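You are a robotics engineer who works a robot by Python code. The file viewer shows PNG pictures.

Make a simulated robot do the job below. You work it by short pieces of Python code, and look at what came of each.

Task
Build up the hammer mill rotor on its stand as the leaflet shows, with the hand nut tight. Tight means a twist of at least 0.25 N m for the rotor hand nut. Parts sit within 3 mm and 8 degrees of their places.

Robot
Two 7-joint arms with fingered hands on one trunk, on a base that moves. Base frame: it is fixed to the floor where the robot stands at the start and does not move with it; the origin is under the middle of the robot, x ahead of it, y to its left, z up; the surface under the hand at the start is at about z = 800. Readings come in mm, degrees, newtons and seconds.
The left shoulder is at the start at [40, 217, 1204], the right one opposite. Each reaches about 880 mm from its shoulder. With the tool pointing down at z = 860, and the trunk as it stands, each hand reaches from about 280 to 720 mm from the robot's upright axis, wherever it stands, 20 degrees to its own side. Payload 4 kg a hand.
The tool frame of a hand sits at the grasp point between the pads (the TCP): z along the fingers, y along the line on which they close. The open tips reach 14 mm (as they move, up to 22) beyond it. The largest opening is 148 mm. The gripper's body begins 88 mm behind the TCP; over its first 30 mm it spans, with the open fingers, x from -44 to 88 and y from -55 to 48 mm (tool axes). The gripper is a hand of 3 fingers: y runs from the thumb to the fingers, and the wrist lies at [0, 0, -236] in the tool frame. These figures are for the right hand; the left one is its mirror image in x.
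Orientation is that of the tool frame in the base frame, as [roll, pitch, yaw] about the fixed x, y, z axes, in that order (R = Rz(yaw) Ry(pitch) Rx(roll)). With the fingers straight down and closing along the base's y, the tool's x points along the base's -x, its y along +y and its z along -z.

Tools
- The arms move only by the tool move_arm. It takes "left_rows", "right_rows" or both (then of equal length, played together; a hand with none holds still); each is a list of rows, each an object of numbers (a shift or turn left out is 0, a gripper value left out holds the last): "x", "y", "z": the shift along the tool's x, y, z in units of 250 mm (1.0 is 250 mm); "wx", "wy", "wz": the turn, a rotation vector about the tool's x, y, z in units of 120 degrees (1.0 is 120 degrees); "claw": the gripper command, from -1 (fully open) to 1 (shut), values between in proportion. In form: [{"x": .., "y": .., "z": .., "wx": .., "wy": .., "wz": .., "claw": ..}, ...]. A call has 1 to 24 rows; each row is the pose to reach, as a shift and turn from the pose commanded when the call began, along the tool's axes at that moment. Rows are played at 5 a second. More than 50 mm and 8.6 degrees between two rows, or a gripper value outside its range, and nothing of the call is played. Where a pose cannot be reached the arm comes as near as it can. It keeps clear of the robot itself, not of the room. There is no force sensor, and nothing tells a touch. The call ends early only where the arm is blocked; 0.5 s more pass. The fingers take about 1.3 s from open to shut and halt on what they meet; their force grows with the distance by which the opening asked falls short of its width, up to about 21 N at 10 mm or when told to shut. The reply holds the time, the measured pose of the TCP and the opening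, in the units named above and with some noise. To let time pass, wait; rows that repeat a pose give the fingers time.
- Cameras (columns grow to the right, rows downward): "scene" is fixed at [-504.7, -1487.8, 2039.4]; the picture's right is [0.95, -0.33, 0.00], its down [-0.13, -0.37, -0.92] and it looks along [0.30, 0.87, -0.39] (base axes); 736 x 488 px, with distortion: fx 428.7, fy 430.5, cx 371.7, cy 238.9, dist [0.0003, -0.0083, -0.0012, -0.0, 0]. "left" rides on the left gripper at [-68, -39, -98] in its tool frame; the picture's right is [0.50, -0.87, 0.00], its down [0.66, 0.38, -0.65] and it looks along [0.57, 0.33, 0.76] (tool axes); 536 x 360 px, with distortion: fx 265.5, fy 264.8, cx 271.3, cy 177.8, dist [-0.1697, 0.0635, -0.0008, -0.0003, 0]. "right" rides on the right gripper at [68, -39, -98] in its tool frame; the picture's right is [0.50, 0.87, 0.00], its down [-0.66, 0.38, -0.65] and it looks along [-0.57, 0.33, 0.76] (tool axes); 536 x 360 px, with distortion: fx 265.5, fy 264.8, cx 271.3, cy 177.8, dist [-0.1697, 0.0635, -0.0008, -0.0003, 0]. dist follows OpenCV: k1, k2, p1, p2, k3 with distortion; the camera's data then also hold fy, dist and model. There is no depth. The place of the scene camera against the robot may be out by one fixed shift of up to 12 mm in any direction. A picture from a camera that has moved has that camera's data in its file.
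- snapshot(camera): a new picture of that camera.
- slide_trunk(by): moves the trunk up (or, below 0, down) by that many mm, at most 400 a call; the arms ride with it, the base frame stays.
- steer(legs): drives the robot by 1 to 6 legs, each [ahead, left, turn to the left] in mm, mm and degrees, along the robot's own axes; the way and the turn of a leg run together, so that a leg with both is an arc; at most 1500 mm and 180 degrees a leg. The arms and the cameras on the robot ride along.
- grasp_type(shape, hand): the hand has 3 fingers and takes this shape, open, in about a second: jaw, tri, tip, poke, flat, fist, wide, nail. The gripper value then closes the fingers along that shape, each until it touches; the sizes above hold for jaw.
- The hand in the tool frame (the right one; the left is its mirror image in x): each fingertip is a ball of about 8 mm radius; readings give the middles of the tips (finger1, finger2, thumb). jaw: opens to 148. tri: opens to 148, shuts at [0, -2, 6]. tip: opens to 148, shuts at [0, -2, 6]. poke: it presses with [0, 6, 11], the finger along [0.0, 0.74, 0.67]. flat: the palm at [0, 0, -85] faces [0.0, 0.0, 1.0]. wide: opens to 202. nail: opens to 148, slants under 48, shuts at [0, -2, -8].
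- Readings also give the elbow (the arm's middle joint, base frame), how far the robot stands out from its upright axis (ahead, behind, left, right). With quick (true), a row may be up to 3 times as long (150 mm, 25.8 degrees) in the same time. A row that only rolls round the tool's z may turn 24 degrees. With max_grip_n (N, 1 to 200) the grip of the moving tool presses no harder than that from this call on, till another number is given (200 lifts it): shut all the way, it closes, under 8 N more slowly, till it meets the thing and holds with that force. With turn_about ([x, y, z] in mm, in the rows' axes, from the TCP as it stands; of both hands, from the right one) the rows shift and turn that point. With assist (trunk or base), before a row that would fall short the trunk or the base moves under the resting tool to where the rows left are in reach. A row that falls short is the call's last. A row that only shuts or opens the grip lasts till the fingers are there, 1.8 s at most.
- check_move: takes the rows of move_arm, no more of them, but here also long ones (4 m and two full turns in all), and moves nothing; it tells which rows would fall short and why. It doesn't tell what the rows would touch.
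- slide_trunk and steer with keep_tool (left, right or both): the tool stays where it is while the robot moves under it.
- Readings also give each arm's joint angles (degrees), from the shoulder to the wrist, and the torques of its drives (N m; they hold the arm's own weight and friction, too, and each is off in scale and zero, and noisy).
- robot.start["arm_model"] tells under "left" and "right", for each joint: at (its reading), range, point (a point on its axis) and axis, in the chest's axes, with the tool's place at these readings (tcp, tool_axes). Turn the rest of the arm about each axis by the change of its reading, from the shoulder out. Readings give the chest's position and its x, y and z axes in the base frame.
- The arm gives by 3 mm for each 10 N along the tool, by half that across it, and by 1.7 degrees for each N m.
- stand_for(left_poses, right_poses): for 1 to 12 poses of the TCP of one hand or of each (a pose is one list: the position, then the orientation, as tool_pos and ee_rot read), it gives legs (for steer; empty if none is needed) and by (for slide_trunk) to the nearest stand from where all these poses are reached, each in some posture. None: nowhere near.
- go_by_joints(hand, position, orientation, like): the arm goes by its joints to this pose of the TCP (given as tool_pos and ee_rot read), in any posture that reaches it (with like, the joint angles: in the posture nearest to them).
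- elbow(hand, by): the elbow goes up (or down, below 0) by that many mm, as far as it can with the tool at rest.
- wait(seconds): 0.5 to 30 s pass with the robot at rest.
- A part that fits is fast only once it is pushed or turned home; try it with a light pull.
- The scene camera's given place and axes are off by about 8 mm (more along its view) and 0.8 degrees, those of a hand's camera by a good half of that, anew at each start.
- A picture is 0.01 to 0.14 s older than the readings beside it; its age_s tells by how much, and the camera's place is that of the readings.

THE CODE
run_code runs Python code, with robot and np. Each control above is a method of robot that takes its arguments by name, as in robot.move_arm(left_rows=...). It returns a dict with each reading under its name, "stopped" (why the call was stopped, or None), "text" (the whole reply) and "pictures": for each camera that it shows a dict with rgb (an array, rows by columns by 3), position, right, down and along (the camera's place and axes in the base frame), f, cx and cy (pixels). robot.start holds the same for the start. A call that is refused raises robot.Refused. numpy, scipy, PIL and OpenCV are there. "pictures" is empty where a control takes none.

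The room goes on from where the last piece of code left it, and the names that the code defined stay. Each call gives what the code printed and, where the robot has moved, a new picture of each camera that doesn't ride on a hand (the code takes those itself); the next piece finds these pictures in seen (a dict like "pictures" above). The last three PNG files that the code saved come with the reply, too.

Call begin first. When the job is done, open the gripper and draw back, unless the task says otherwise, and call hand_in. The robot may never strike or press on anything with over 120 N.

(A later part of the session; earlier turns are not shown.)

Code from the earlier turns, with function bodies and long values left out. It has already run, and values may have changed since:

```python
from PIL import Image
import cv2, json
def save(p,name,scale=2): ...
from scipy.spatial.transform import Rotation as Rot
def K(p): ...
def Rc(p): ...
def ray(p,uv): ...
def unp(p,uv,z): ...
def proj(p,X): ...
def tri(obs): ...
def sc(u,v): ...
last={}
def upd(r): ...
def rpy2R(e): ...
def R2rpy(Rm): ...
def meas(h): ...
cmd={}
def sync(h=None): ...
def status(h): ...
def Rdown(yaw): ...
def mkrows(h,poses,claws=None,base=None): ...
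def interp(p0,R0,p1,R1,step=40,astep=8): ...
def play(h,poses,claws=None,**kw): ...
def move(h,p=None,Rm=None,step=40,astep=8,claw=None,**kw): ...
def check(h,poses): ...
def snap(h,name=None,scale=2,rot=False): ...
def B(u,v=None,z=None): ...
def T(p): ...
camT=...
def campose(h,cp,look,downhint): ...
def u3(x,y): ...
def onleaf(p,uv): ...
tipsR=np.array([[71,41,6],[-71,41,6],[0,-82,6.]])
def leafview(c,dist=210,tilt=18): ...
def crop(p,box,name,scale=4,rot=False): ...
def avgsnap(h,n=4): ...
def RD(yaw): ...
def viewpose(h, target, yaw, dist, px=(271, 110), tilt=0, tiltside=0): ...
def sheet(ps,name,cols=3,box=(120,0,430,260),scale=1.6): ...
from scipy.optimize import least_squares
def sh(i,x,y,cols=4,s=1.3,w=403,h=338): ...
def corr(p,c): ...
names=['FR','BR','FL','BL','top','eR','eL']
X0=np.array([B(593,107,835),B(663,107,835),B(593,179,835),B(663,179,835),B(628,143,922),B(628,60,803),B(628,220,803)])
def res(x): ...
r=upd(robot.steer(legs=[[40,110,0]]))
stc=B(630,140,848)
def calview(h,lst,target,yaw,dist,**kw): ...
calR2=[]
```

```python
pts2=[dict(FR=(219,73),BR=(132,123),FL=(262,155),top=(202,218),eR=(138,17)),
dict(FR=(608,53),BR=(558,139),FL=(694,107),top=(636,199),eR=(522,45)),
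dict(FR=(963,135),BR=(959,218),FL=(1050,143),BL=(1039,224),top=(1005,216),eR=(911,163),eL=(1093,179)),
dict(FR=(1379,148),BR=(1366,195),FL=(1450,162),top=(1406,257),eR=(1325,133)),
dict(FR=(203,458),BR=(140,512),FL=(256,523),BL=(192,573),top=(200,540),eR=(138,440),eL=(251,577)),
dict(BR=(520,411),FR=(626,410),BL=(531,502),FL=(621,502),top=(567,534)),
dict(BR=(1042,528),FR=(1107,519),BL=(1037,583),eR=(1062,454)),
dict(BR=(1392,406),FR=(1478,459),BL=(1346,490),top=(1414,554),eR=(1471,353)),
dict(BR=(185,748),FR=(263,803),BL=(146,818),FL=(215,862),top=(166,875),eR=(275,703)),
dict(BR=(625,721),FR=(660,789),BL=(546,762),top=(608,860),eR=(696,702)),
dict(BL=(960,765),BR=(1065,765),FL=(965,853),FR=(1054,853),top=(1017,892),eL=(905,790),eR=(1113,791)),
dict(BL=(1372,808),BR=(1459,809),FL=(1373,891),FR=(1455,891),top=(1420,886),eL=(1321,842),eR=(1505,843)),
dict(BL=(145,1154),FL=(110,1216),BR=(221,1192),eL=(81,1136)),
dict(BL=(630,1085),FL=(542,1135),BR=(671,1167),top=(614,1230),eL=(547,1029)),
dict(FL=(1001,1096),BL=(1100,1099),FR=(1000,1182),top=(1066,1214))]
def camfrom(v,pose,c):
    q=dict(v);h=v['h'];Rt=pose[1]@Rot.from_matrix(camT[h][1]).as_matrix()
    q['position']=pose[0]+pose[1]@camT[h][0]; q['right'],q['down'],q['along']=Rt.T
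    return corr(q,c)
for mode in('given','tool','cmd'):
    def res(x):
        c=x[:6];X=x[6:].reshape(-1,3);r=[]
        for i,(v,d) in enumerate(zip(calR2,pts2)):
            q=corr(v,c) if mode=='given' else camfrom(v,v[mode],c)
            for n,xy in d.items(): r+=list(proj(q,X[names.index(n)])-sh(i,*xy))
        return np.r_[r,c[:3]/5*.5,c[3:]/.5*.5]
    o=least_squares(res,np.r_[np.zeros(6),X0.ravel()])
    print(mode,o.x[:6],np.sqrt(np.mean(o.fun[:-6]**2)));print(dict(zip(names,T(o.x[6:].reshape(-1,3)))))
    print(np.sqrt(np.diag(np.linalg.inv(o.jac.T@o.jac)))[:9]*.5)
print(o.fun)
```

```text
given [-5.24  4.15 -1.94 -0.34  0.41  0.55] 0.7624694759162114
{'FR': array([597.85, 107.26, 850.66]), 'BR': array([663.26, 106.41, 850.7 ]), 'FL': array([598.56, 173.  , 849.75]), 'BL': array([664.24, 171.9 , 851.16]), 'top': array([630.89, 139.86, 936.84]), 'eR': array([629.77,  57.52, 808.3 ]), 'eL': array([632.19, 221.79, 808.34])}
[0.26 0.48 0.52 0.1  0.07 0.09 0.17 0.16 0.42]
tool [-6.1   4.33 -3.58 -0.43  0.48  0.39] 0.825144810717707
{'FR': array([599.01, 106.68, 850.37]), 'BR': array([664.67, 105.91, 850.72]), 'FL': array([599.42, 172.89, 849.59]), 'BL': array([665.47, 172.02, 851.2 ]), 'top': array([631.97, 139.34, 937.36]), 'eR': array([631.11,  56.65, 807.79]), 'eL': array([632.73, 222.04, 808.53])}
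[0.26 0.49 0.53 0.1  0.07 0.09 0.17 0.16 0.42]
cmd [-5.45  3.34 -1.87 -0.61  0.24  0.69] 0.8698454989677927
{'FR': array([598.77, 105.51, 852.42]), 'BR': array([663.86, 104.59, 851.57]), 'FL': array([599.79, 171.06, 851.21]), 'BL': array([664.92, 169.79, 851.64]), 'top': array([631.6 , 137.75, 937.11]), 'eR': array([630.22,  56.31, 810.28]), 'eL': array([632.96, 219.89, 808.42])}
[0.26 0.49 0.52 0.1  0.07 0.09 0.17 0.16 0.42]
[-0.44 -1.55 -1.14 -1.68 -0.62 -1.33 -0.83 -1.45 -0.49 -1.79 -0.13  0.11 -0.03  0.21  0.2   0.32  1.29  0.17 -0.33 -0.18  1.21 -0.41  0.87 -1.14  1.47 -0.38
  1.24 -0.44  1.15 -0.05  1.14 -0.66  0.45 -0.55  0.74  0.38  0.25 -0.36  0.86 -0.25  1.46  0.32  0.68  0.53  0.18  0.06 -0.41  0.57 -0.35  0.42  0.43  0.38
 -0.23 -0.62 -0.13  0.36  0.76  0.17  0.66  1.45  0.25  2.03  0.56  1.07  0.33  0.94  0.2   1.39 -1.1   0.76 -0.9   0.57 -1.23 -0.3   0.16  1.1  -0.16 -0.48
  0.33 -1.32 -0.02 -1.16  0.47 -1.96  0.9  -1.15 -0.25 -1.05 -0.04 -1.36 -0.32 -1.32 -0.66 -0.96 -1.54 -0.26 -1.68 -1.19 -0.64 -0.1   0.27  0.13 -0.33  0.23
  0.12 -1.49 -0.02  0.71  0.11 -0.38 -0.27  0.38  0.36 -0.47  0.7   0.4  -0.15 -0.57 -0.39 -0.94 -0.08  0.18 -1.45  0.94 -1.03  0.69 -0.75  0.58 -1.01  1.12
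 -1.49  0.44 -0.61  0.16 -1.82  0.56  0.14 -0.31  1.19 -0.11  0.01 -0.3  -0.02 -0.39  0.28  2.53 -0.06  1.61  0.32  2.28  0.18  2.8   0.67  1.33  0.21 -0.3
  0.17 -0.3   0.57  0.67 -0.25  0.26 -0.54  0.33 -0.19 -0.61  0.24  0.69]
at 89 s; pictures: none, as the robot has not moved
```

```python
move('right',B(560,-60,1010),RD(150))
move('right',B(520,-260,1020),RD(60));status('right')
move('left',B(520,330,1030),RD(60));status('left')
calL=[]
for yaw,dist,kw in [(60,240,{}),(90,240,dict(px=(290,100))),(120,250,dict(tilt=20,px=(271,150))),(150,240,{}),(180,330,dict(tilt=-15,px=(271,140))),(210,240,dict(tilt=20,px=(271,150))),(200,240,dict(px=(250,100))),(150,300,dict(px=(240,160),tiltside=-15)),(100,260,dict(tiltside=15)),(60,280,dict(tilt=-15,px=(271,80))),(30,240,{}),(20,240,dict(tilt=20,px=(271,150))),(-10,280,dict(px=(240,150))),(-40,240,{})]:
    calview('left',calL,stc,yaw,dist,**kw)
sheet(calL,'a.png',4,scale=1.3)
```

```text
right pos [ 365.2 -451.2 1019.2] rot [ 179.9    0.1 -144.3] open 147.5 stopped None t 95.3 q [ 105.1   73.   -97.6  122.1 -120.4  114.1   41.2]
left pos [ 610.5   85.  1027.9] rot [ 179.9    0.  -144.5] open 148.0 stopped None t 98.2 q [ 109.6   51.8 -101.6  128.9 -110.7  103.3   13.2]
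60 {} meas-cmd [0.4  0.34 0.67] [ 0.14 -0.02 -0.1 ] [  97.5   17.8 -101.3   90.8 -112.6   97.    12.3]
90 {'px': (290, 100)} meas-cmd [ 0.56  2.22 -0.96] [0.22 0.01 0.1 ] [  95.9   21.7  -98.1   99.  -116.6  100.4   45.9]
120 {'tilt': 20, 'px': (271, 150)} meas-cmd [ 2.29 -0.38 -0.98] [ 0.06  0.12 -0.03] [ 102.7    7.8 -106.3   88.5 -120.5  117.6   68.3]
150 {} meas-cmd [ 1.45  2.72 -0.63] [0.13 0.34 0.3 ] [  90.3   22.5  -90.6  101.3 -124.5  108.7  104.3]
180 {'tilt': -15, 'px': (271, 140)} meas-cmd [ 1.61  2.7  -2.03] [-0.26  0.06 -0.03] [  85.1   37.2  -78.7  141.8 -138.7  115.   155. ]
210 {'tilt': 20, 'px': (271, 150)} meas-cmd [ 0.75  0.38 -0.68] [-0.03  0.17  0.14] [  88.2   14.   -84.6   79.6 -119.8  128.   142.5]
200 {'px': (250, 100)} meas-cmd [ 1.36  1.56 -1.21] [0.11 0.09 0.4 ] [  86.    21.8  -84.   101.8 -132.   117.1  150.8]
150 {'px': (240, 160), 'tiltside': -15} meas-cmd [ 1.21  2.07 -0.67] [-0.08  0.23  0.18] [  90.7   34.   -89.5   87.6 -111.4  112.8   77.2]
100 {'tiltside': 15} meas-cmd [0.97 1.61 0.03] [0.03 0.37 0.21] [  94.1   31.2  -93.4  118.9 -131.4   97.8   69.3]
60 {'tilt': -15, 'px': (271, 80)} meas-cmd [ 0.97 -0.03 -0.64] [0.24 0.11 0.07] [ 97.8  16.9 -99.6  69.1 -99.7 107.  -13.4]
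30 {} meas-cmd [0.6  1.56 0.27] [ 0.1   0.01 -0.1 ] [  98.2   15.5 -102.7   88.3 -110.6   95.5  -17.5]
20 {'tilt': 20, 'px': (271, 150)} meas-cmd [-0.38  3.02 -0.18] [0.12 0.22 0.37] [ 102.3   20.5 -103.5  110.5 -128.3   88.2   -2.7]
-10 {'px': (240, 150)} meas-cmd [ 1.26  0.5  -0.16] [0.28 0.05 0.3 ] [ 101.1    2.7 -106.1   74.9 -103.    93.6  -58.7]
-40 {} meas-cmd [ 0.59  2.25 -0.13] [ 0.13 -0.05  0.2 ] [ 102.2   11.8 -108.3   90.7 -103.9   88.5  -80.3]
at 129 s; pictures: scene, a.png
```

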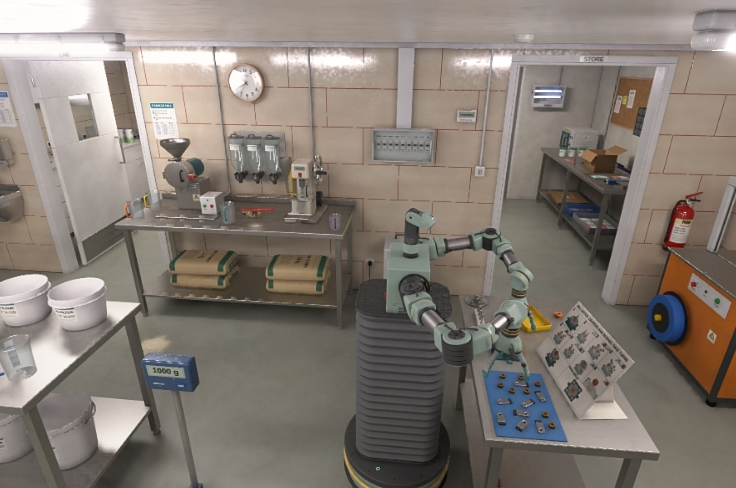

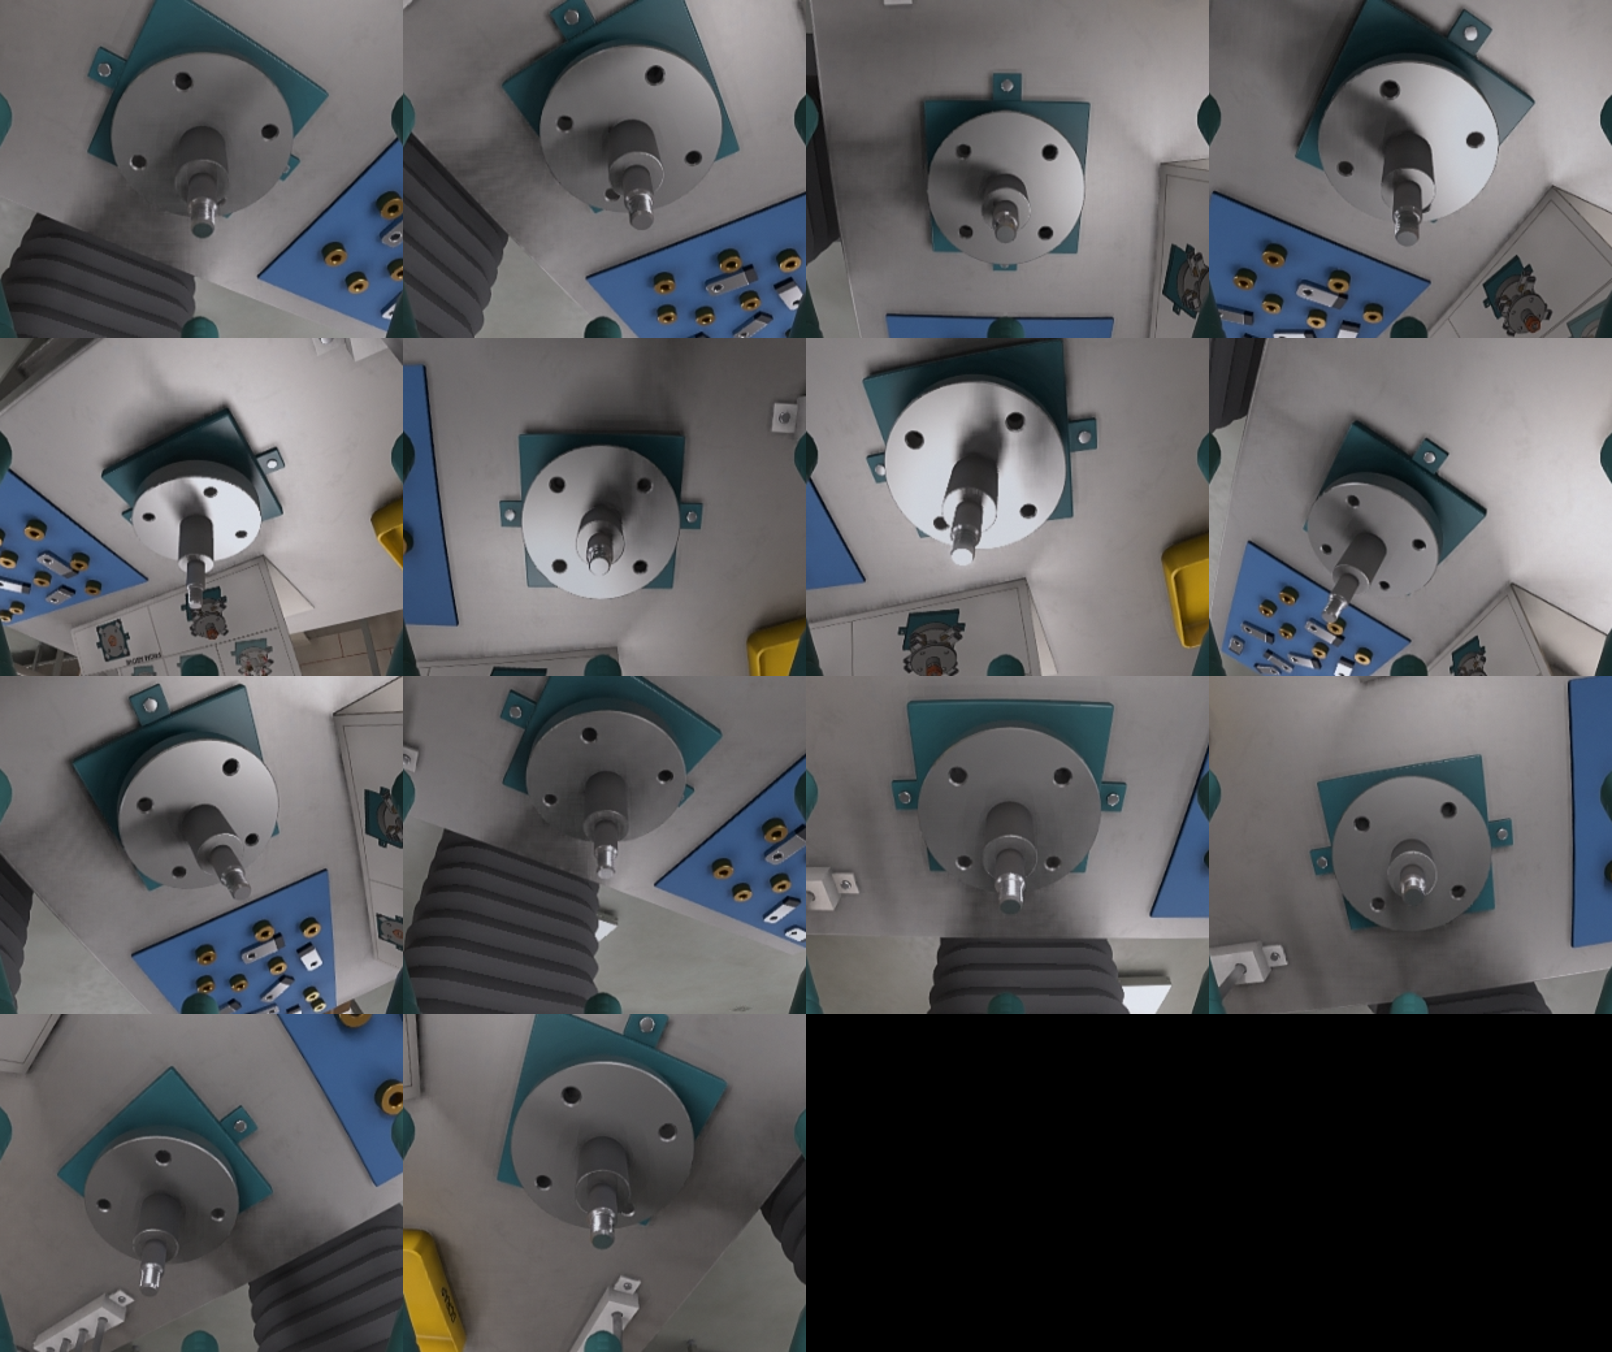

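```python
ptsL=[dict(BL=(183,81),BR=(269,131),FL=(138,162),top=(202,230),eL=(104,70)),
dict(BL=(655,74),BR=(693,157),FL=(565,123),top=(641,220),eL=(571,16)),
dict(FL=(963,151),BL=(1049,152),FR=(965,232),BR=(1045,232),top=(1005,234),eL=(1007,85)),
dict(FL=(1389,89),BL=(1475,139),FR=(1345,168),top=(1407,238),eL=(1469,33)),
dict(FL=(210,491),BL=(241,534),FR=(148,517),top=(194,604),eL=(272,463)),
dict(FR=(557,484),FL=(644,484),BR=(559,566),BL=(640,566),top=(599,565),eR=(510,515),eL=(692,517)),
dict(FR=(914,439),FL=(1015,421),BL=(1028,510),top=(963,556),eR=(880,469),eL=(1084,437)),
dict(FL=(1353,500),BL=(1419,544),FR=(1326,548),BR=(1384,585),top=(1332,616),eL=(1429,457)),
dict(BL=(230,767),FL=(145,804),FR=(178,872),BR=(251,839),top=(239,889),eL=(150,705)),
dict(BL=(589,734),BR=(665,775),FL=(549,799),top=(606,875),eL=(515,712)),
dict(BL=(957,776),BR=(1062,776),FL=(963,862),FR=(1052,863),top=(1010,906),eL=(905,797),eR=(1113,799)),
dict(BL=(1361,823),BR=(1448,810),FL=(1377,904),FR=(1457,891),top=(1414,897),eL=(1321,861),eR=(1502,833)),
dict(BR=(163,1157),BL=(104,1205),FR=(217,1214),eR=(239,1126)),
dict(BR=(570,1095),FR=(667,1131),BL=(543,1182),top=(602,1240),eR=(646,1024))]
allv=[(v,d,i) for i,(v,d) in enumerate(zip(calR2,pts2))]+[(v,d,i) for i,(v,d) in enumerate(zip(calL,ptsL))]
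# nominal mounts from the mean of given camera poses against tool readings
for h,lst in(('right',calR2),('left',calL)):
    t=np.mean([v['tool'][1].T@(v['position']-v['tool'][0]) for v in lst],0)
    Rm=Rot.from_matrix([v['tool'][1].T@Rc(v) for v in lst]).mean().as_matrix()
    print(h,t,np.std([v['tool'][1].T@(v['position']-v['tool'][0]) for v in lst],0),Rot.from_matrix(camT[h][1].T@Rm).as_rotvec(degrees=True))
def standpts(s):
    cx,cy,z,ang,r,ztop,re,ze=s
    Rz=Rot.from_euler('z',ang,degrees=True).as_matrix();a=r/np.sqrt(2)
    loc=dict(FR=(-a,-a,z),BR=(a,-a,z),FL=(-a,a,z),BL=(a,a,z),top=(0,0,ztop),eR=(0,-re,ze),eL=(0,re,ze))
    return {k:B(Rz@np.array(v)+[cx,cy,0]) for k,v in loc.items()}
def res(x):
    c={'right':x[:6],'left':x[6:12]};X=standpts(x[12:20]);off={'right':x[20:23],'left':x[23:26]};r=[]
    for j,(v,d,i) in enumerate(allv):
        e=x[26+6*j:32+6*j]
        pose=(v['cmd'][0]+e[:3],Rot.from_rotvec(np.radians(e[3:])).as_matrix()@v['cmd'][1])
        q=camfrom(v,pose,c[v['h']]); qn=camfrom(v,pose,np.zeros(6))
        for n,xy in d.items(): r+=list((proj(q,X[n])-sh(i,*xy))/(.8 if n=='top' else .4))
        r+=list((e[:3]-off[v['h']])/.7)+list(e[3:]/.2)
        r+=list((pose[0]-v['tool'][0])/.7)+list(Rot.from_matrix(pose[1]@v['tool'][1].T).as_rotvec(degrees=True)/.15)
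        r+=list((qn['position']-v['position'])/.7)+list(Rot.from_matrix(Rc(qn)@Rc(v).T).as_rotvec(degrees=True)/.15)
    for h in c: r+=list(c[h][:3]/5)+list(c[h][3:]/.5)
    return np.array(r)
x0=np.r_[np.zeros(12),631,139.5,850.5,0,46,936,82,808,np.zeros(6+6*len(allv))]
o=least_squares(res,x0)
sd=np.sqrt(np.diag(np.linalg.inv(o.jac.T@o.jac)))
print(o.x[:26]);print(sd[:26]);print(np.sqrt(np.mean(o.fun**2)))
E=o.x[26:].reshape(-1,6)
print('true-cmd sd',E[:15].std(0),E[15:].std(0))
print('true-tool',np.array([v['cmd'][0]+e[:3]-v['tool'][0] for (v,d,i),e in zip(allv,E)]).std(0))
CAL={'right':o.x[:6].copy(),'left':o.x[6:12].copy()}; SP=o.x[12:20].copy(); OFF={'right':o.x[20:23].copy(),'left':o.x[23:26].copy()}
calE=E.copy()
```

```text
right [ 67.61 -39.11 -98.04] [1.17 0.89 0.61] [-0.03  0.03 -0.02]
left [-68.41 -39.   -97.78] [0.78 0.68 0.79] [ 0.   -0.01  0.06]
[ -5.75   4.3   -2.16  -0.4    0.45   0.41  -0.21  -2.46  -3.67  -0.52  -0.38  -0.02 631.44 139.41 851.15  -0.56  46.28 937.31  82.12 808.4    0.64   1.82
   0.02   1.05   1.85  -0.63]
[0.42 0.61 0.88 0.11 0.1  0.12 0.45 0.63 0.9  0.12 0.11 0.12 0.12 0.12 0.52 0.15 0.16 0.59 0.29 0.61 0.21 0.21 0.22 0.22 0.22 0.23]
0.728603549932091
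true-cmd sd [0.71 0.59 0.48 0.14 0.11 0.1 ] [0.46 0.77 0.41 0.11 0.1  0.12]
true-tool [0.56 0.58 0.48]
at 129 s; pictures: none, as the robot has not moved
```

```python
for h,e in(('right',calE[:15]),('left',calE[15:])):
    dR=Rot.from_rotvec(np.radians(e[:,3:].mean(0))).as_matrix(); print(h,e.mean(0))
    cmd[h]=(cmd[h][0]+e[:,:3].mean(0),dR@cmd[h][1])
def cam(h,usecmd=True):
    v=snap(h); v['h']=h
    Rn=Rot.from_matrix(camT[h][1]).as_matrix()
    Rg=Rc(v)@Rn.T; Rg=Rot.from_matrix(Rg).as_matrix(); pg=v['position']-Rg@camT[h][0]
    ps=[(pg,Rg),meas(h)]
    if usecmd and np.linalg.norm(cmd[h][0]-ps[1][0])<3.5: ps.append(cmd[h])
    pose=(np.mean([p[0] for p in ps],0),Rot.from_matrix([p[1] for p in ps]).mean().as_matrix())
    q=camfrom(v,pose,CAL[h]); q['tool']=pose; q['cmd']=(cmd[h][0].copy(),cmd[h][1].copy()); q['tips']=np.array(last[h+'_fingertips'])
    return q
def claw(h,c,n=1,**kw):
    r=upd(robot.move_arm(**{h+'_rows':[dict(claw=float(c))]*n},**kw))
    if r['stopped']: print('STOPPED',r['stopped'])
    return r
move('left',B(560,330,1030),RD(60));move('left',B(520,400,1010),RD(150));status('left')
shp={}
for s in('jaw','tri','tip','nail'):
    upd(robot.grasp_type(shape=s,hand='left'))
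    for c in(-1,0,.4,.6,.8,1):
        claw('left',c,2); print(s,c,last['left_opening'],last['left_fingertips'])
        if c in(.6,1): shp[s,c]=cam('left')
sheet(list(shp.values()),'a.png',4,box=(0,0,536,360),scale=.75)
```

```text
right [ 0.64  1.82  0.02 -0.09  0.05  0.03]
left [ 1.05  1.85 -0.63  0.08  0.09  0.09]
left pos [ 639.3  149.4 1009.7] rot [179.9   0.  -54.4] open 148.0 stopped None t 135.5 q [ 102.    63.4  -95.7  127.7 -118.5  110.4   88.5]
jaw -1 148.0 [[-70.8, 41.8, 6.5], [70.2, 40.8, 5.8], [-0.5, -82.2, 5.9]]
jaw 0 72.5 [[-37.7, 21.9, 6.0], [37.6, 21.8, 5.8], [-0.2, -45.0, 6.2]]
jaw 0.4 45.0 [[-24.9, 13.8, 5.2], [26.4, 14.6, 5.2], [-0.4, -29.6, 6.8]]
jaw 0.6 29.5 [[-18.0, 10.9, 6.0], [19.4, 10.6, 6.0], [0.4, -21.5, 6.1]]
jaw 0.8 15.0 [[-12.7, 7.1, 5.8], [12.8, 8.5, 5.8], [-0.4, -14.9, 5.5]]
jaw 1 0.0 [[-4.8, 2.8, 6.3], [4.9, 3.7, 5.6], [-0.4, -5.0, 6.3]]
tri -1 147.1 [[-70.6, 40.5, 6.0], [71.1, 40.8, 5.8], [0.2, -81.9, 5.6]]
tri 0 73.1 [[-37.7, 21.6, 6.6], [37.1, 21.9, 5.4], [-0.1, -45.2, 6.3]]
tri 0.4 45.1 [[-25.6, 14.0, 6.5], [25.1, 15.8, 6.4], [0.1, -29.8, 4.6]]
tri 0.6 29.0 [[-19.3, 11.2, 6.1], [18.4, 11.1, 6.1], [0.4, -23.3, 5.8]]
tri 0.8 12.9 [[-13.3, 6.9, 5.7], [12.6, 7.4, 5.7], [0.2, -15.2, 6.3]]
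tri 1 0.0 [[-4.5, 4.4, 5.8], [5.5, 4.1, 6.2], [-0.1, -5.1, 5.6]]
tip -1 146.9 [[-71.0, 42.0, 6.0], [71.1, 41.1, 5.8], [0.2, -82.0, 6.2]]
tip 0 72.8 [[-37.4, 22.3, 5.5], [38.5, 21.8, 7.0], [-0.5, -44.8, 5.5]]
tip 0.4 43.4 [[-26.0, 14.5, 5.4], [26.0, 14.4, 6.7], [-0.2, -30.2, 6.0]]
tip 0.6 27.9 [[-18.2, 10.3, 6.3], [18.9, 11.8, 5.8], [-0.3, -23.0, 6.6]]
tip 0.8 13.6 [[-13.2, 6.9, 6.1], [12.4, 7.1, 5.8], [-0.4, -14.5, 5.7]]
tip 1 0.0 [[-5.7, 2.9, 5.8], [4.8, 3.5, 5.6], [-0.3, -4.7, 6.5]]
nail -1 148.0 [[-71.3, 41.3, 6.0], [69.1, 40.5, 5.5], [0.3, -82.7, 5.9]]
nail 0 72.7 [[-37.2, 21.9, 5.5], [39.0, 23.0, 5.6], [0.2, -44.6, 5.9]]
nail 0.4 46.7 [[-26.3, 14.8, -8.3], [26.6, 14.9, -8.2], [0.0, -30.4, -7.8]]
nail 0.6 28.3 [[-19.2, 11.3, -8.1], [18.9, 10.8, -8.1], [0.2, -22.1, -8.0]]
nail 0.8 14.0 [[-13.6, 6.6, -7.9], [13.0, 7.7, -7.9], [-0.9, -14.5, -7.0]]
nail 1 0.0 [[-6.2, 3.7, -7.4], [5.1, 4.0, -8.0], [-0.1, -5.4, -8.4]]
at 171 s; pictures: scene, a.png
```

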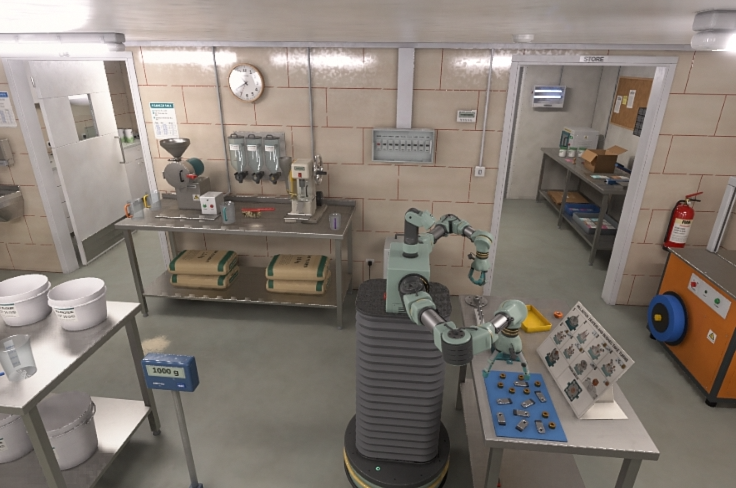

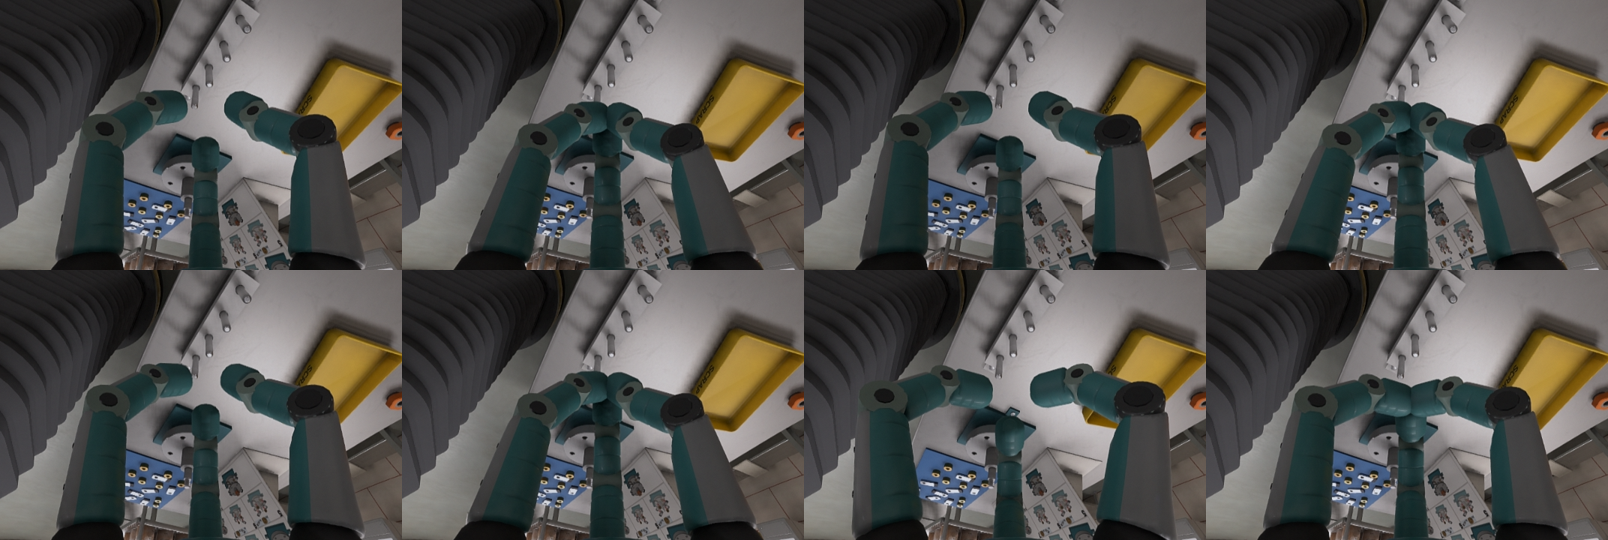

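```python
upd(robot.grasp_type(shape='jaw',hand='left')); claw('left',.7,2)
p,Rm=campose('right',B(500,130,1085),B(520,400,1050),[0,0,1]);print(T(p),R2rpy(Rm))
print(check('right',interp(*cmd['right'],p,Rm,200,30)))
```

```text
[ 509.38  253.41 1064.23] [ 155.92   35.28 -156.39]
every row is in reach
right fingertips at the last pose, as now bent (base frame): [[493.0, 31.0, 1033.0], [599.0, 77.0, 1115.0], [618.0, -37.0, 1033.0]]
at 175 s; pictures: scene
```

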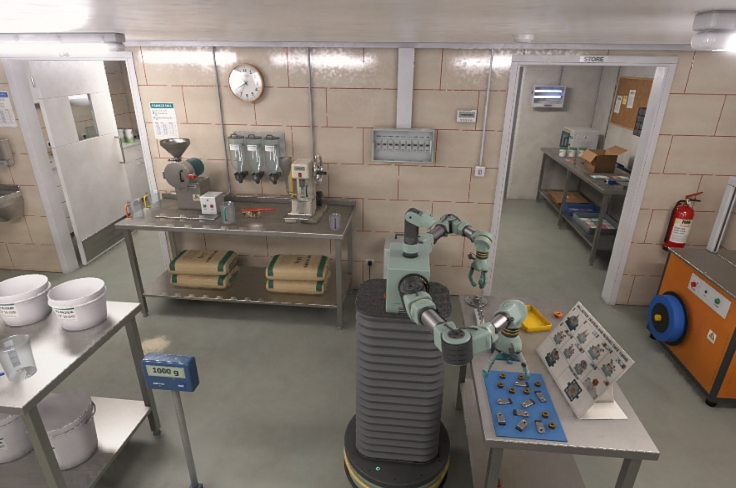

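```python
p,Rm=campose('right',B(500,70,1075),B(520,400,1060),[0,0,1])
move('right',p,Rm);status('right')
v=cam('right'); crop(v,(150,50,400,260),'a.png',5,True)
```

```text
right pos [ 540.1  -31.8 1065.5] rot [ 152.    38.7 -158. ] open 147.5 stopped None t 179.1 q [  82.    26.8  -74.5  129.4 -120.    69.   118.4]
at 179 s; pictures: scene, a.png
```

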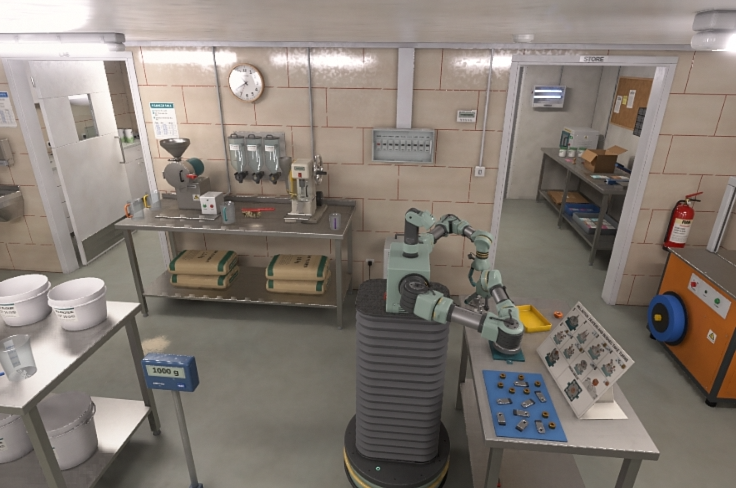

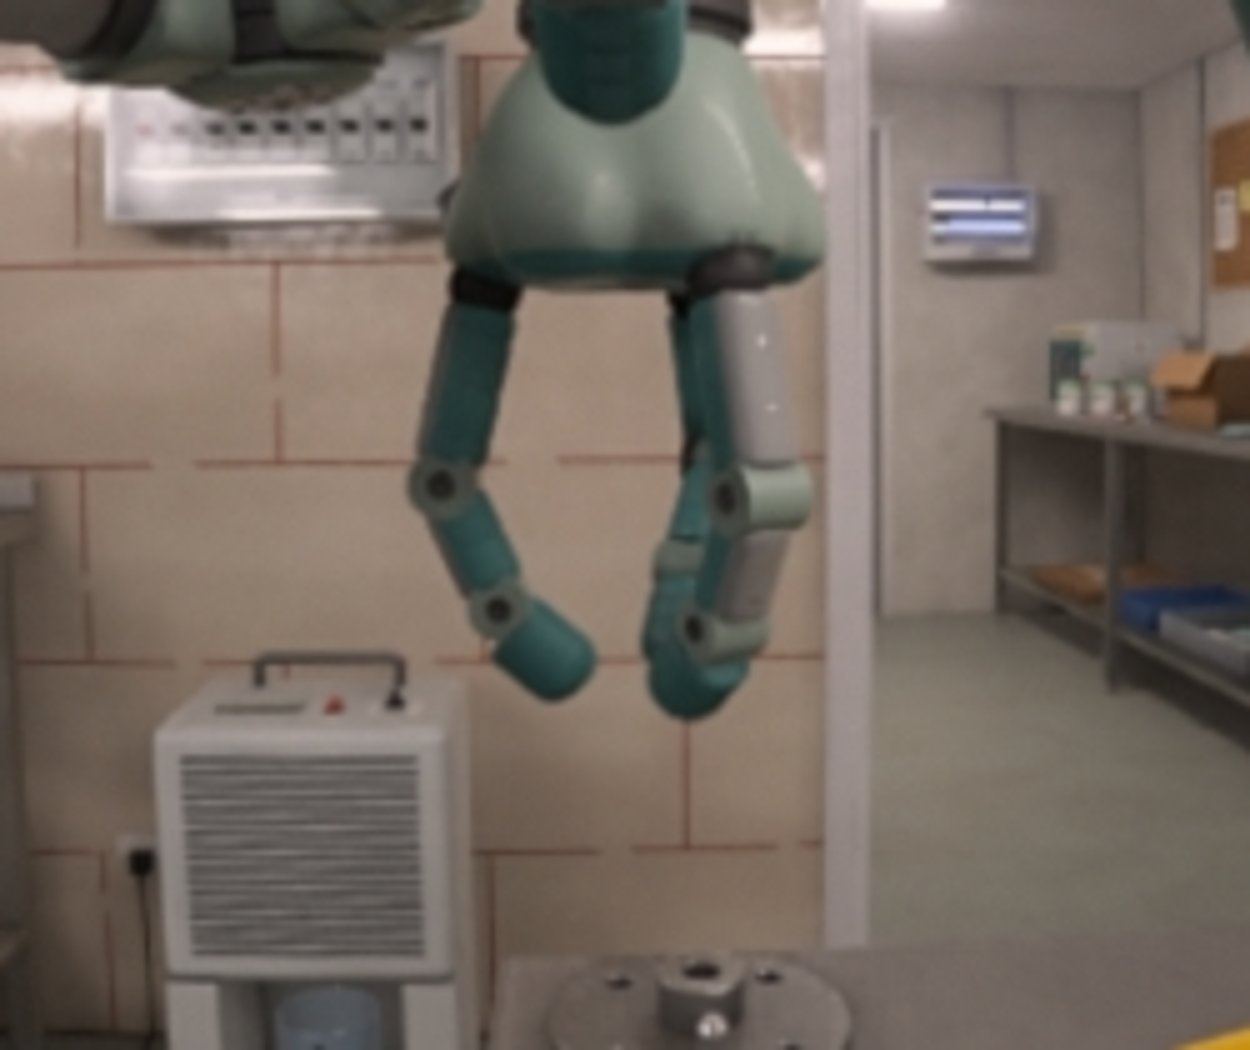

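```python
move('right',B(530,-150,1030),RD(60));status('right')
claw('left',-1)
rk=B(545,385,850)
rv=[]
for yaw,dist,px,tl in[(150,220,(271,110),0),(210,220,(271,110),0),(90,220,(271,110),0),(30,220,(271,110),0),(30,240,(271,140),-20),(210,240,(271,140),-20)]:
    p,Rm=viewpose('left',rk,yaw,dist,px=px,tilt=tl); zmin=(p+tipsR@Rm.T)[:,2].min(); p[2]+=max(0,930-zmin)
    t=check('left',interp(*cmd['left'],p,Rm,200,30))
    if not t.startswith('every'): print('skip',yaw,t[:150]); continue
    move('left',p,Rm); upd(robot.wait(seconds=.5)); status('left'); rv.append(cam('left'))
sheet(rv,'a.png',3,scale=1.7)
```

```text
right pos [ 421.6 -358.1 1032.1] rot [-179.9    0.1 -144.2] open 147.5 stopped None t 182.1 q [ 107.8   56.8  -99.1  125.7 -113.6  108.1   63.1]
left pos [656.9 146.  947.1] rot [179.9   0.  -54.4] open 146.6 stopped None t 185.1 q [  93.2   62.4  -97.8  124.5 -123.6  102.5   90.2]
left pos [638.7 135.  949.2] rot [-180.     0.2    5.6] open 146.6 stopped None t 187.7 q [  84.5   61.2  -88.   127.4 -128.5  108.6  151.6]
left pos [672.2 136.2 949.3] rot [ 179.8   -0.1 -114.7] open 146.6 stopped None t 192.0 q [  96.    59.9 -103.4  120.3 -121.3   97.6   30.4]
left pos [675.2 117.1 948.3] rot [ 179.8   -0.2 -174.3] open 146.6 stopped None t 194.6 q [ 100.2   55.9 -109.1  118.8 -118.    93.2  -25.8]
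left pos [732.1  89.7 949.4] rot [ 169.9  -17.4 -173. ] open 146.6 stopped None t 196.3 q [  99.1   39.1 -113.9   81.6 -101.7  107.5  -56.8]
skip 210 left hand would fall short: row 5, 6 (row 5: joint 4 at its end (1 is at the shoulder); short by 4.0 mm and 3.0 degrees; the last pose is in reach wit
at 196 s; pictures: scene, a.png
```

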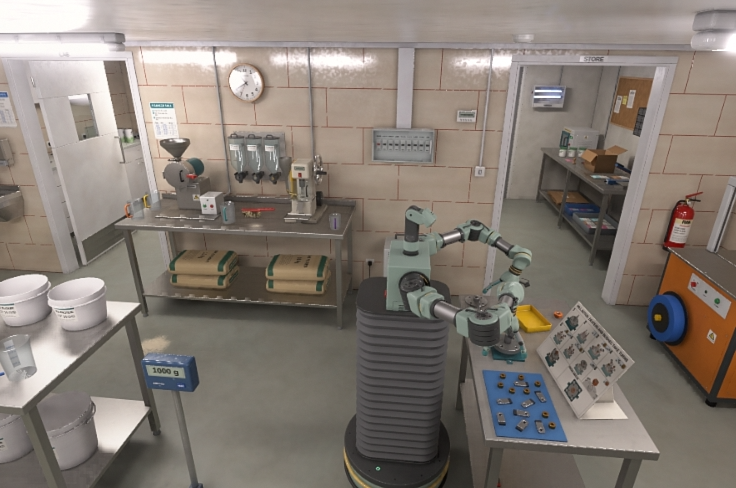

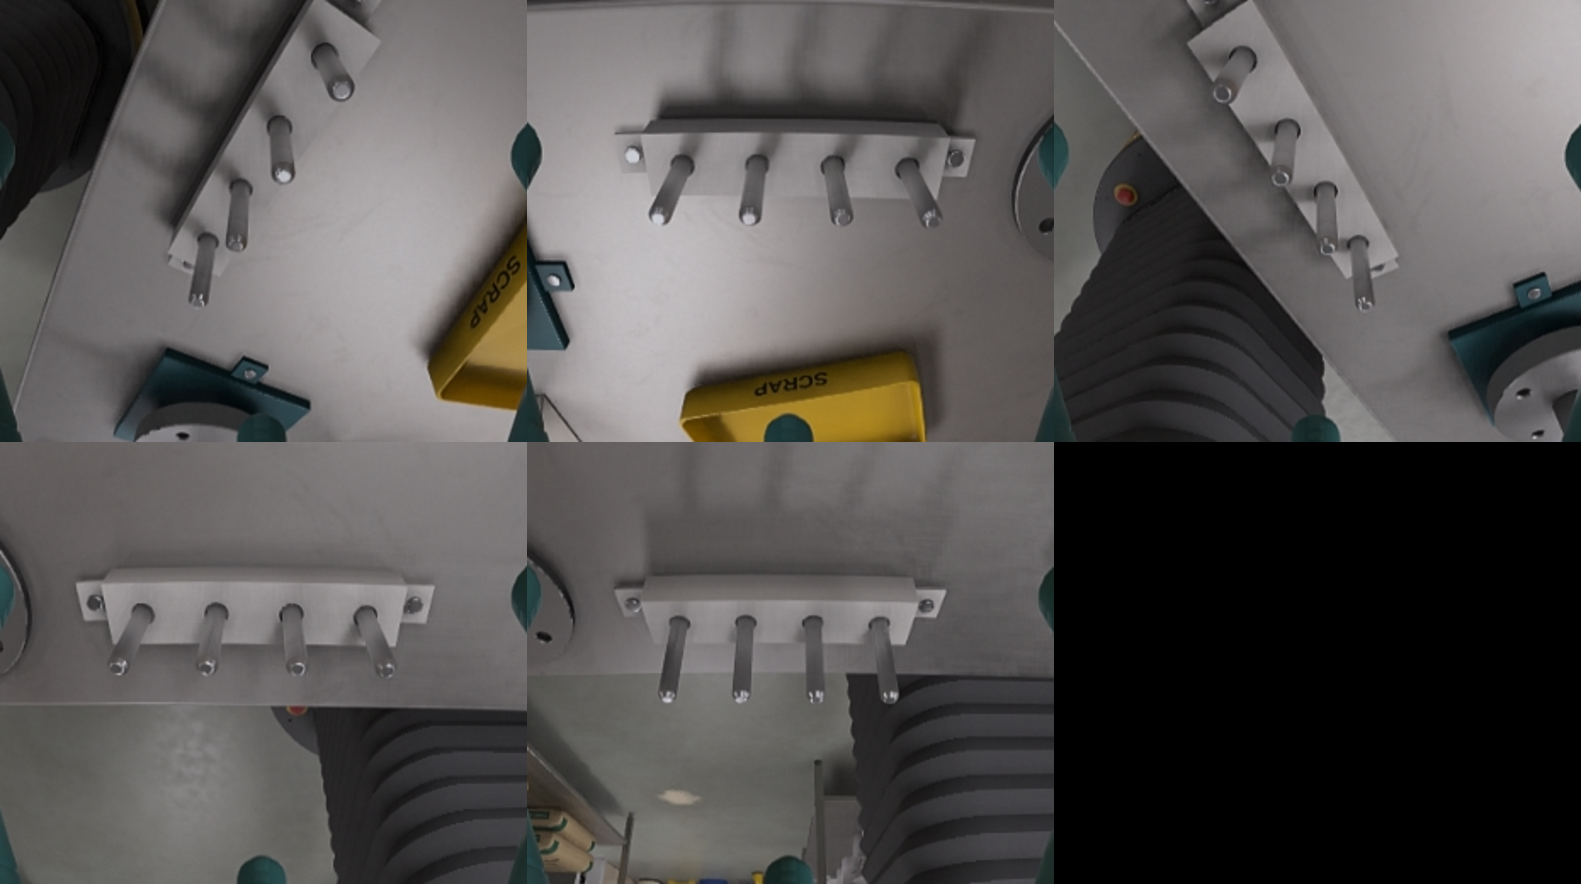

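```python
def s17(i,x,y): return sh(i,x,y,3,1.7,527,442)
tops=[[(198,300),(237,244),(283,175),(341,89)],[(659,217),(749,217),(842,217),(933,219)],[(1365,304),(1328,246),(1282,177),(1222,94)],[(387,670),(296,668),(207,667),(118,667)],[(890,698),(816,697),(741,697),(667,697)]]
bots=[[(207,243),(240,190),(279,126),(324,56)],[(682,166),(756,165),(833,166),(908,168)],[(1358,246),(1326,192),(1287,130),(1242,58)],[(366,616),(291,614),(216,613),(142,614)],[(879,625),(813,624),(745,624),(678,625)]]
pinT=[];pinB=[]
for k in range(4):
    X,e=tri([(rv[i],s17(i,*tops[i][k])) for i in range(5)]);pinT.append(X);print('top',T(X),np.abs(e).max())
    X,e=tri([(rv[i],s17(i,*bots[i][k])) for i in range(5)]);pinB.append(X);print('bot',T(X),np.abs(e).max())
def overlay(p,curves,box,name,scale=6,rot=False,gain=1,marks=()):
    im=np.array(Image.fromarray(np.clip(p['rgb']*float(gain),0,255).astype(np.uint8)).crop(box).resize((int((box[2]-box[0])*scale),int((box[3]-box[1])*scale)),Image.BICUBIC))
    cols=[(255,0,0),(0,255,0),(255,255,0),(0,255,255),(255,0,255)]
    for i,c in enumerate(curves):
        uv=(proj(p,np.array(c).reshape(-1,3))-box[:2]+.5)*scale-.5
        for q in uv:
            if abs(q).max()<1e4: cv2.circle(im,(int(round(q[0])),int(round(q[1]))),1,cols[i%5],-1)
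    if rot: im=im[::-1,::-1]
    if name: Image.fromarray(im).save(name)
    return im
def circ(c,r,n=36,Rm=np.eye(3)):
    a=np.linspace(0,2*np.pi,n,endpoint=False); return np.array(c)+r*np.c_[np.cos(a),np.sin(a),0*a]@Rm.T
overlay(rv[1],[np.vstack([circ(x,3,16) for x in pinT]),np.vstack([circ(x-[0,0,4],4,20) for x in pinT]),np.vstack([circ(x,5.5,20) for x in pinB])],(170,60,390,150),'a.png',7)
```

```text
top [542.23 329.54 876.68] 1.8
bot [542.4  329.28 823.63] 0.8
top [542.98 369.69 876.72] 1.4
bot [542.8  369.32 823.09] 0.9
top [543.2  409.38 876.67] 1.1
bot [543.01 409.97 822.74] 1.8
top [543.2  449.64 876.64] 1.2
bot [543.39 450.22 823.  ] 1.2
at 196 s; pictures: a.png
```

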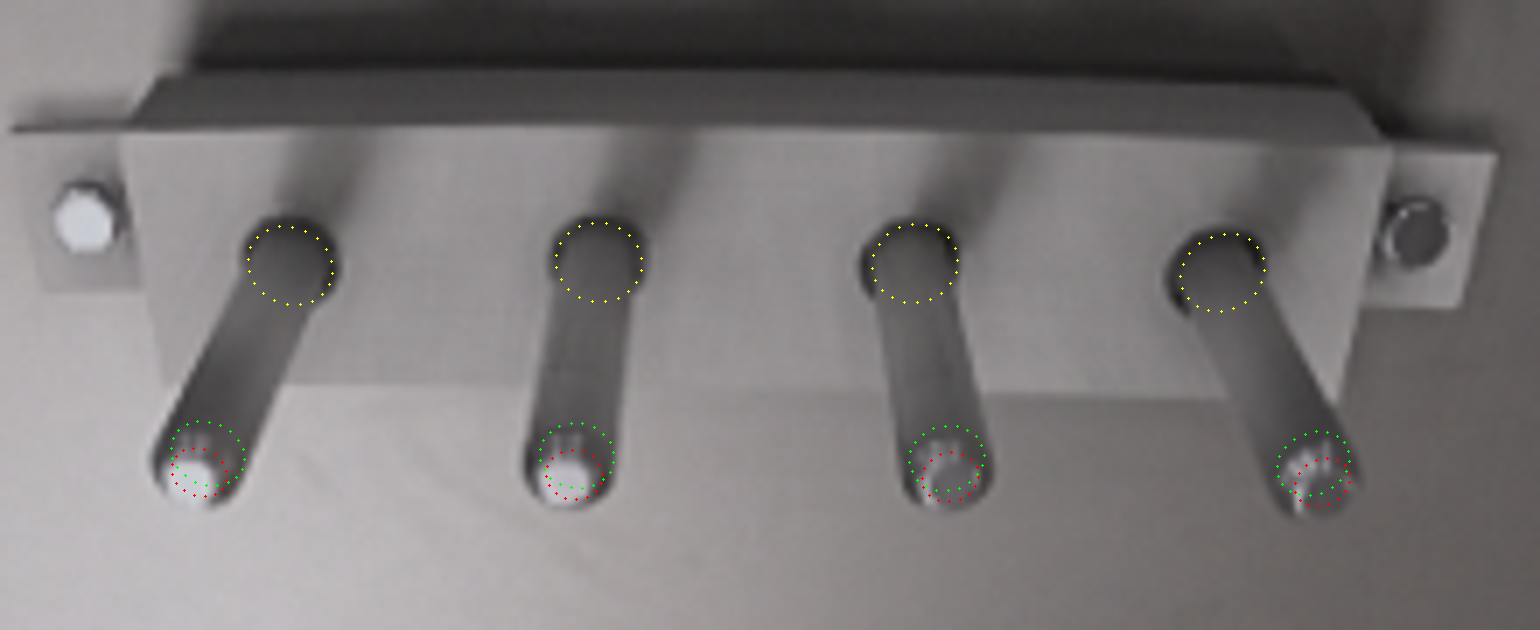

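```python
def cw(w): return float(np.clip(1-w/74,-1,1))
HP=standpts(SP); C0=B(SP[0],SP[1],SP[2]); ZD=SP[2]
p,Rm=campose('right',B(600,-175,965),B(631,140,915),[0,0,1]); obsR=(p,Rm)
print(T(p),T(p+tipsR@Rm.T)); print(check('right',interp(*cmd['right'],p,Rm,200,30))[:200])
move('left',B(543,330,960),RD(30),claw=cw(30))
move('right',*obsR); status('right')
move('left',np.r_[pinT[0][:2],900],RD(30)); upd(robot.wait(seconds=.5)); status('left')
v=cam('left'); w=cam('right')
tp,Rt=v['tool']
overlay(v,[np.vstack([circ(x,3,16) for x in pinT]),[tp+Rt@np.array([0,0,z]) for z in range(6,80,2)],np.vstack([circ(tp+Rt@t,8,20,Rc(v)) for t in v['tips']])],(170,40,390,260),'a.png',4)
overlay(w,[np.vstack([circ(HP[k],6,16) for k in('FR','FL','BR','BL')]),circ(C0,63,60)],(150,30,400,240),'b.png',4,True)
```

```text
[612.3  -52.48 940.76] [[538.95 -72.82 909.7 ]
 [618.79  13.69 989.11]
 [680.29 -86.75 909.73]]
every row is in reach
right fingertips at the last pose, as now bent (base frame): [[461.0, -289.0, 910.0], [569.0, -243.0, 990.0], [584.0, -360.0, 910.0]]
right pos [ 535.2 -301.3  942. ] rot [ 156.8   33.8 -157.2] open 147.5 stopped None t 199.4 q [ 72.8  56.9 -83.3 107.5 -91.4  62.6  59. ]
left pos [630.9  77.9 899.5] rot [-180.    -0.2 -174.4] open 29.2 stopped None t 201.0 q [  93.4   48.9 -110.7  123.3 -124.    87.4  -10.3]
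at 201 s; pictures: scene, a.png, b.png
```

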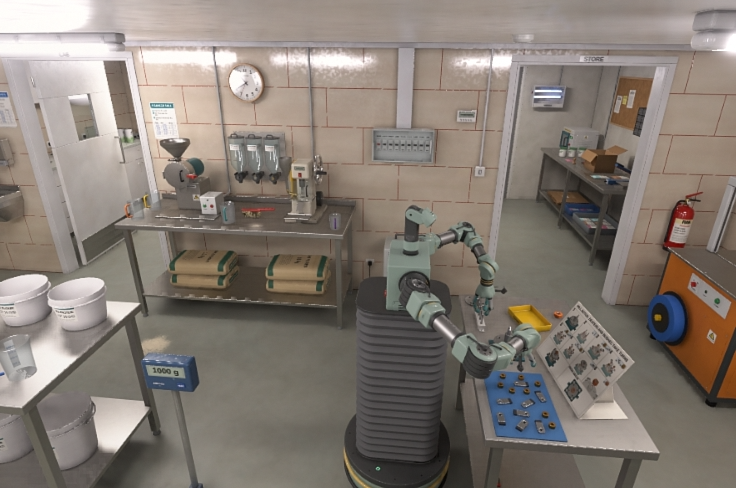

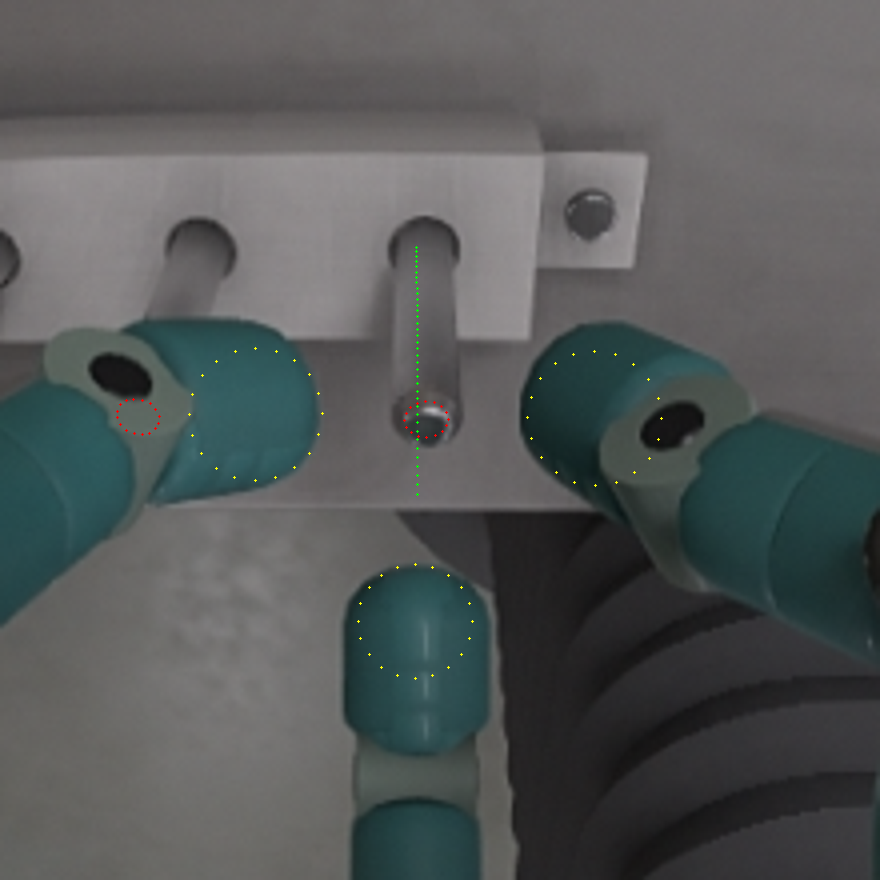

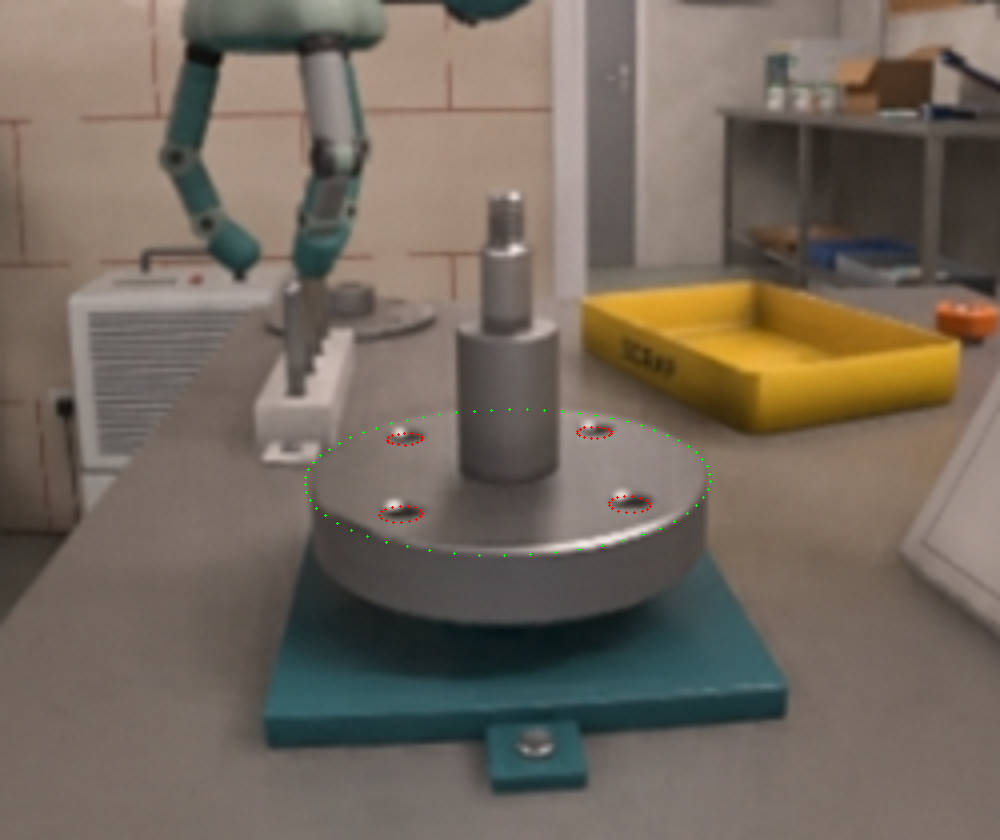

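```python
print(T(v['tool'][0]),T(cmd['left'][0]),T(pinT[0]))
d=pinT[0][:2]-v['tool'][0][:2]
move('left',np.r_[cmd['left'][0][:2]+d*.8,871],step=10); upd(robot.wait(seconds=.5))
v0=cam('left')
claw('left',cw(16)); claw('left',1,max_grip_n=12); upd(robot.wait(seconds=.5)); status('left'); print(last['left_fingertips'])
v1=cam('left')
move('left',cmd['left'][0]+[0,0,40],step=8); upd(robot.wait(seconds=.5)); status('left')
v2=cam('left'); w=cam('right')
def axisov(v,name=None,box=(210,60,330,220),scale=4):
    tp,Rt=v['tool']
    return overlay(v,[[tp+Rt@np.array([0,0,z]) for z in range(6,80,2)],np.vstack([circ(tp+Rt@np.array([0,0,z]),5,20,Rt) for z in(30,50,70)])],box,name,scale)
Image.fromarray(np.hstack([axisov(x) for x in(v0,v1,v2)])).save('a.png')
tp,Rt=v2['tool']
overlay(w,[[tp+Rt@np.array([0,0,z]) for z in range(6,80,2)]],(280,120,380,230),'b.png',8,True)
```

```text
[542.37 330.78 899.59] [542.23 329.54 900.  ] [542.23 329.54 876.68]
left pos [630.1  73.9 867.9] rot [-180.    -0.2 -174.4] open 6.1 stopped None t 205.0 q [  89.4   47.7 -111.5  121.8 -127.1   84.9   -8.5]
[[-9.3, 4.2, 5.0], [10.3, 6.6, 4.8], [0.4, -7.4, 5.7]]
left pos [628.8  74.5 911.1] rot [-180.    -0.2 -174.4] open 6.1 stopped None t 207.0 q [  94.4   48.8 -109.7  124.3 -123.2   89.   -10.3]
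at 207 s; pictures: scene, a.png, b.png
```

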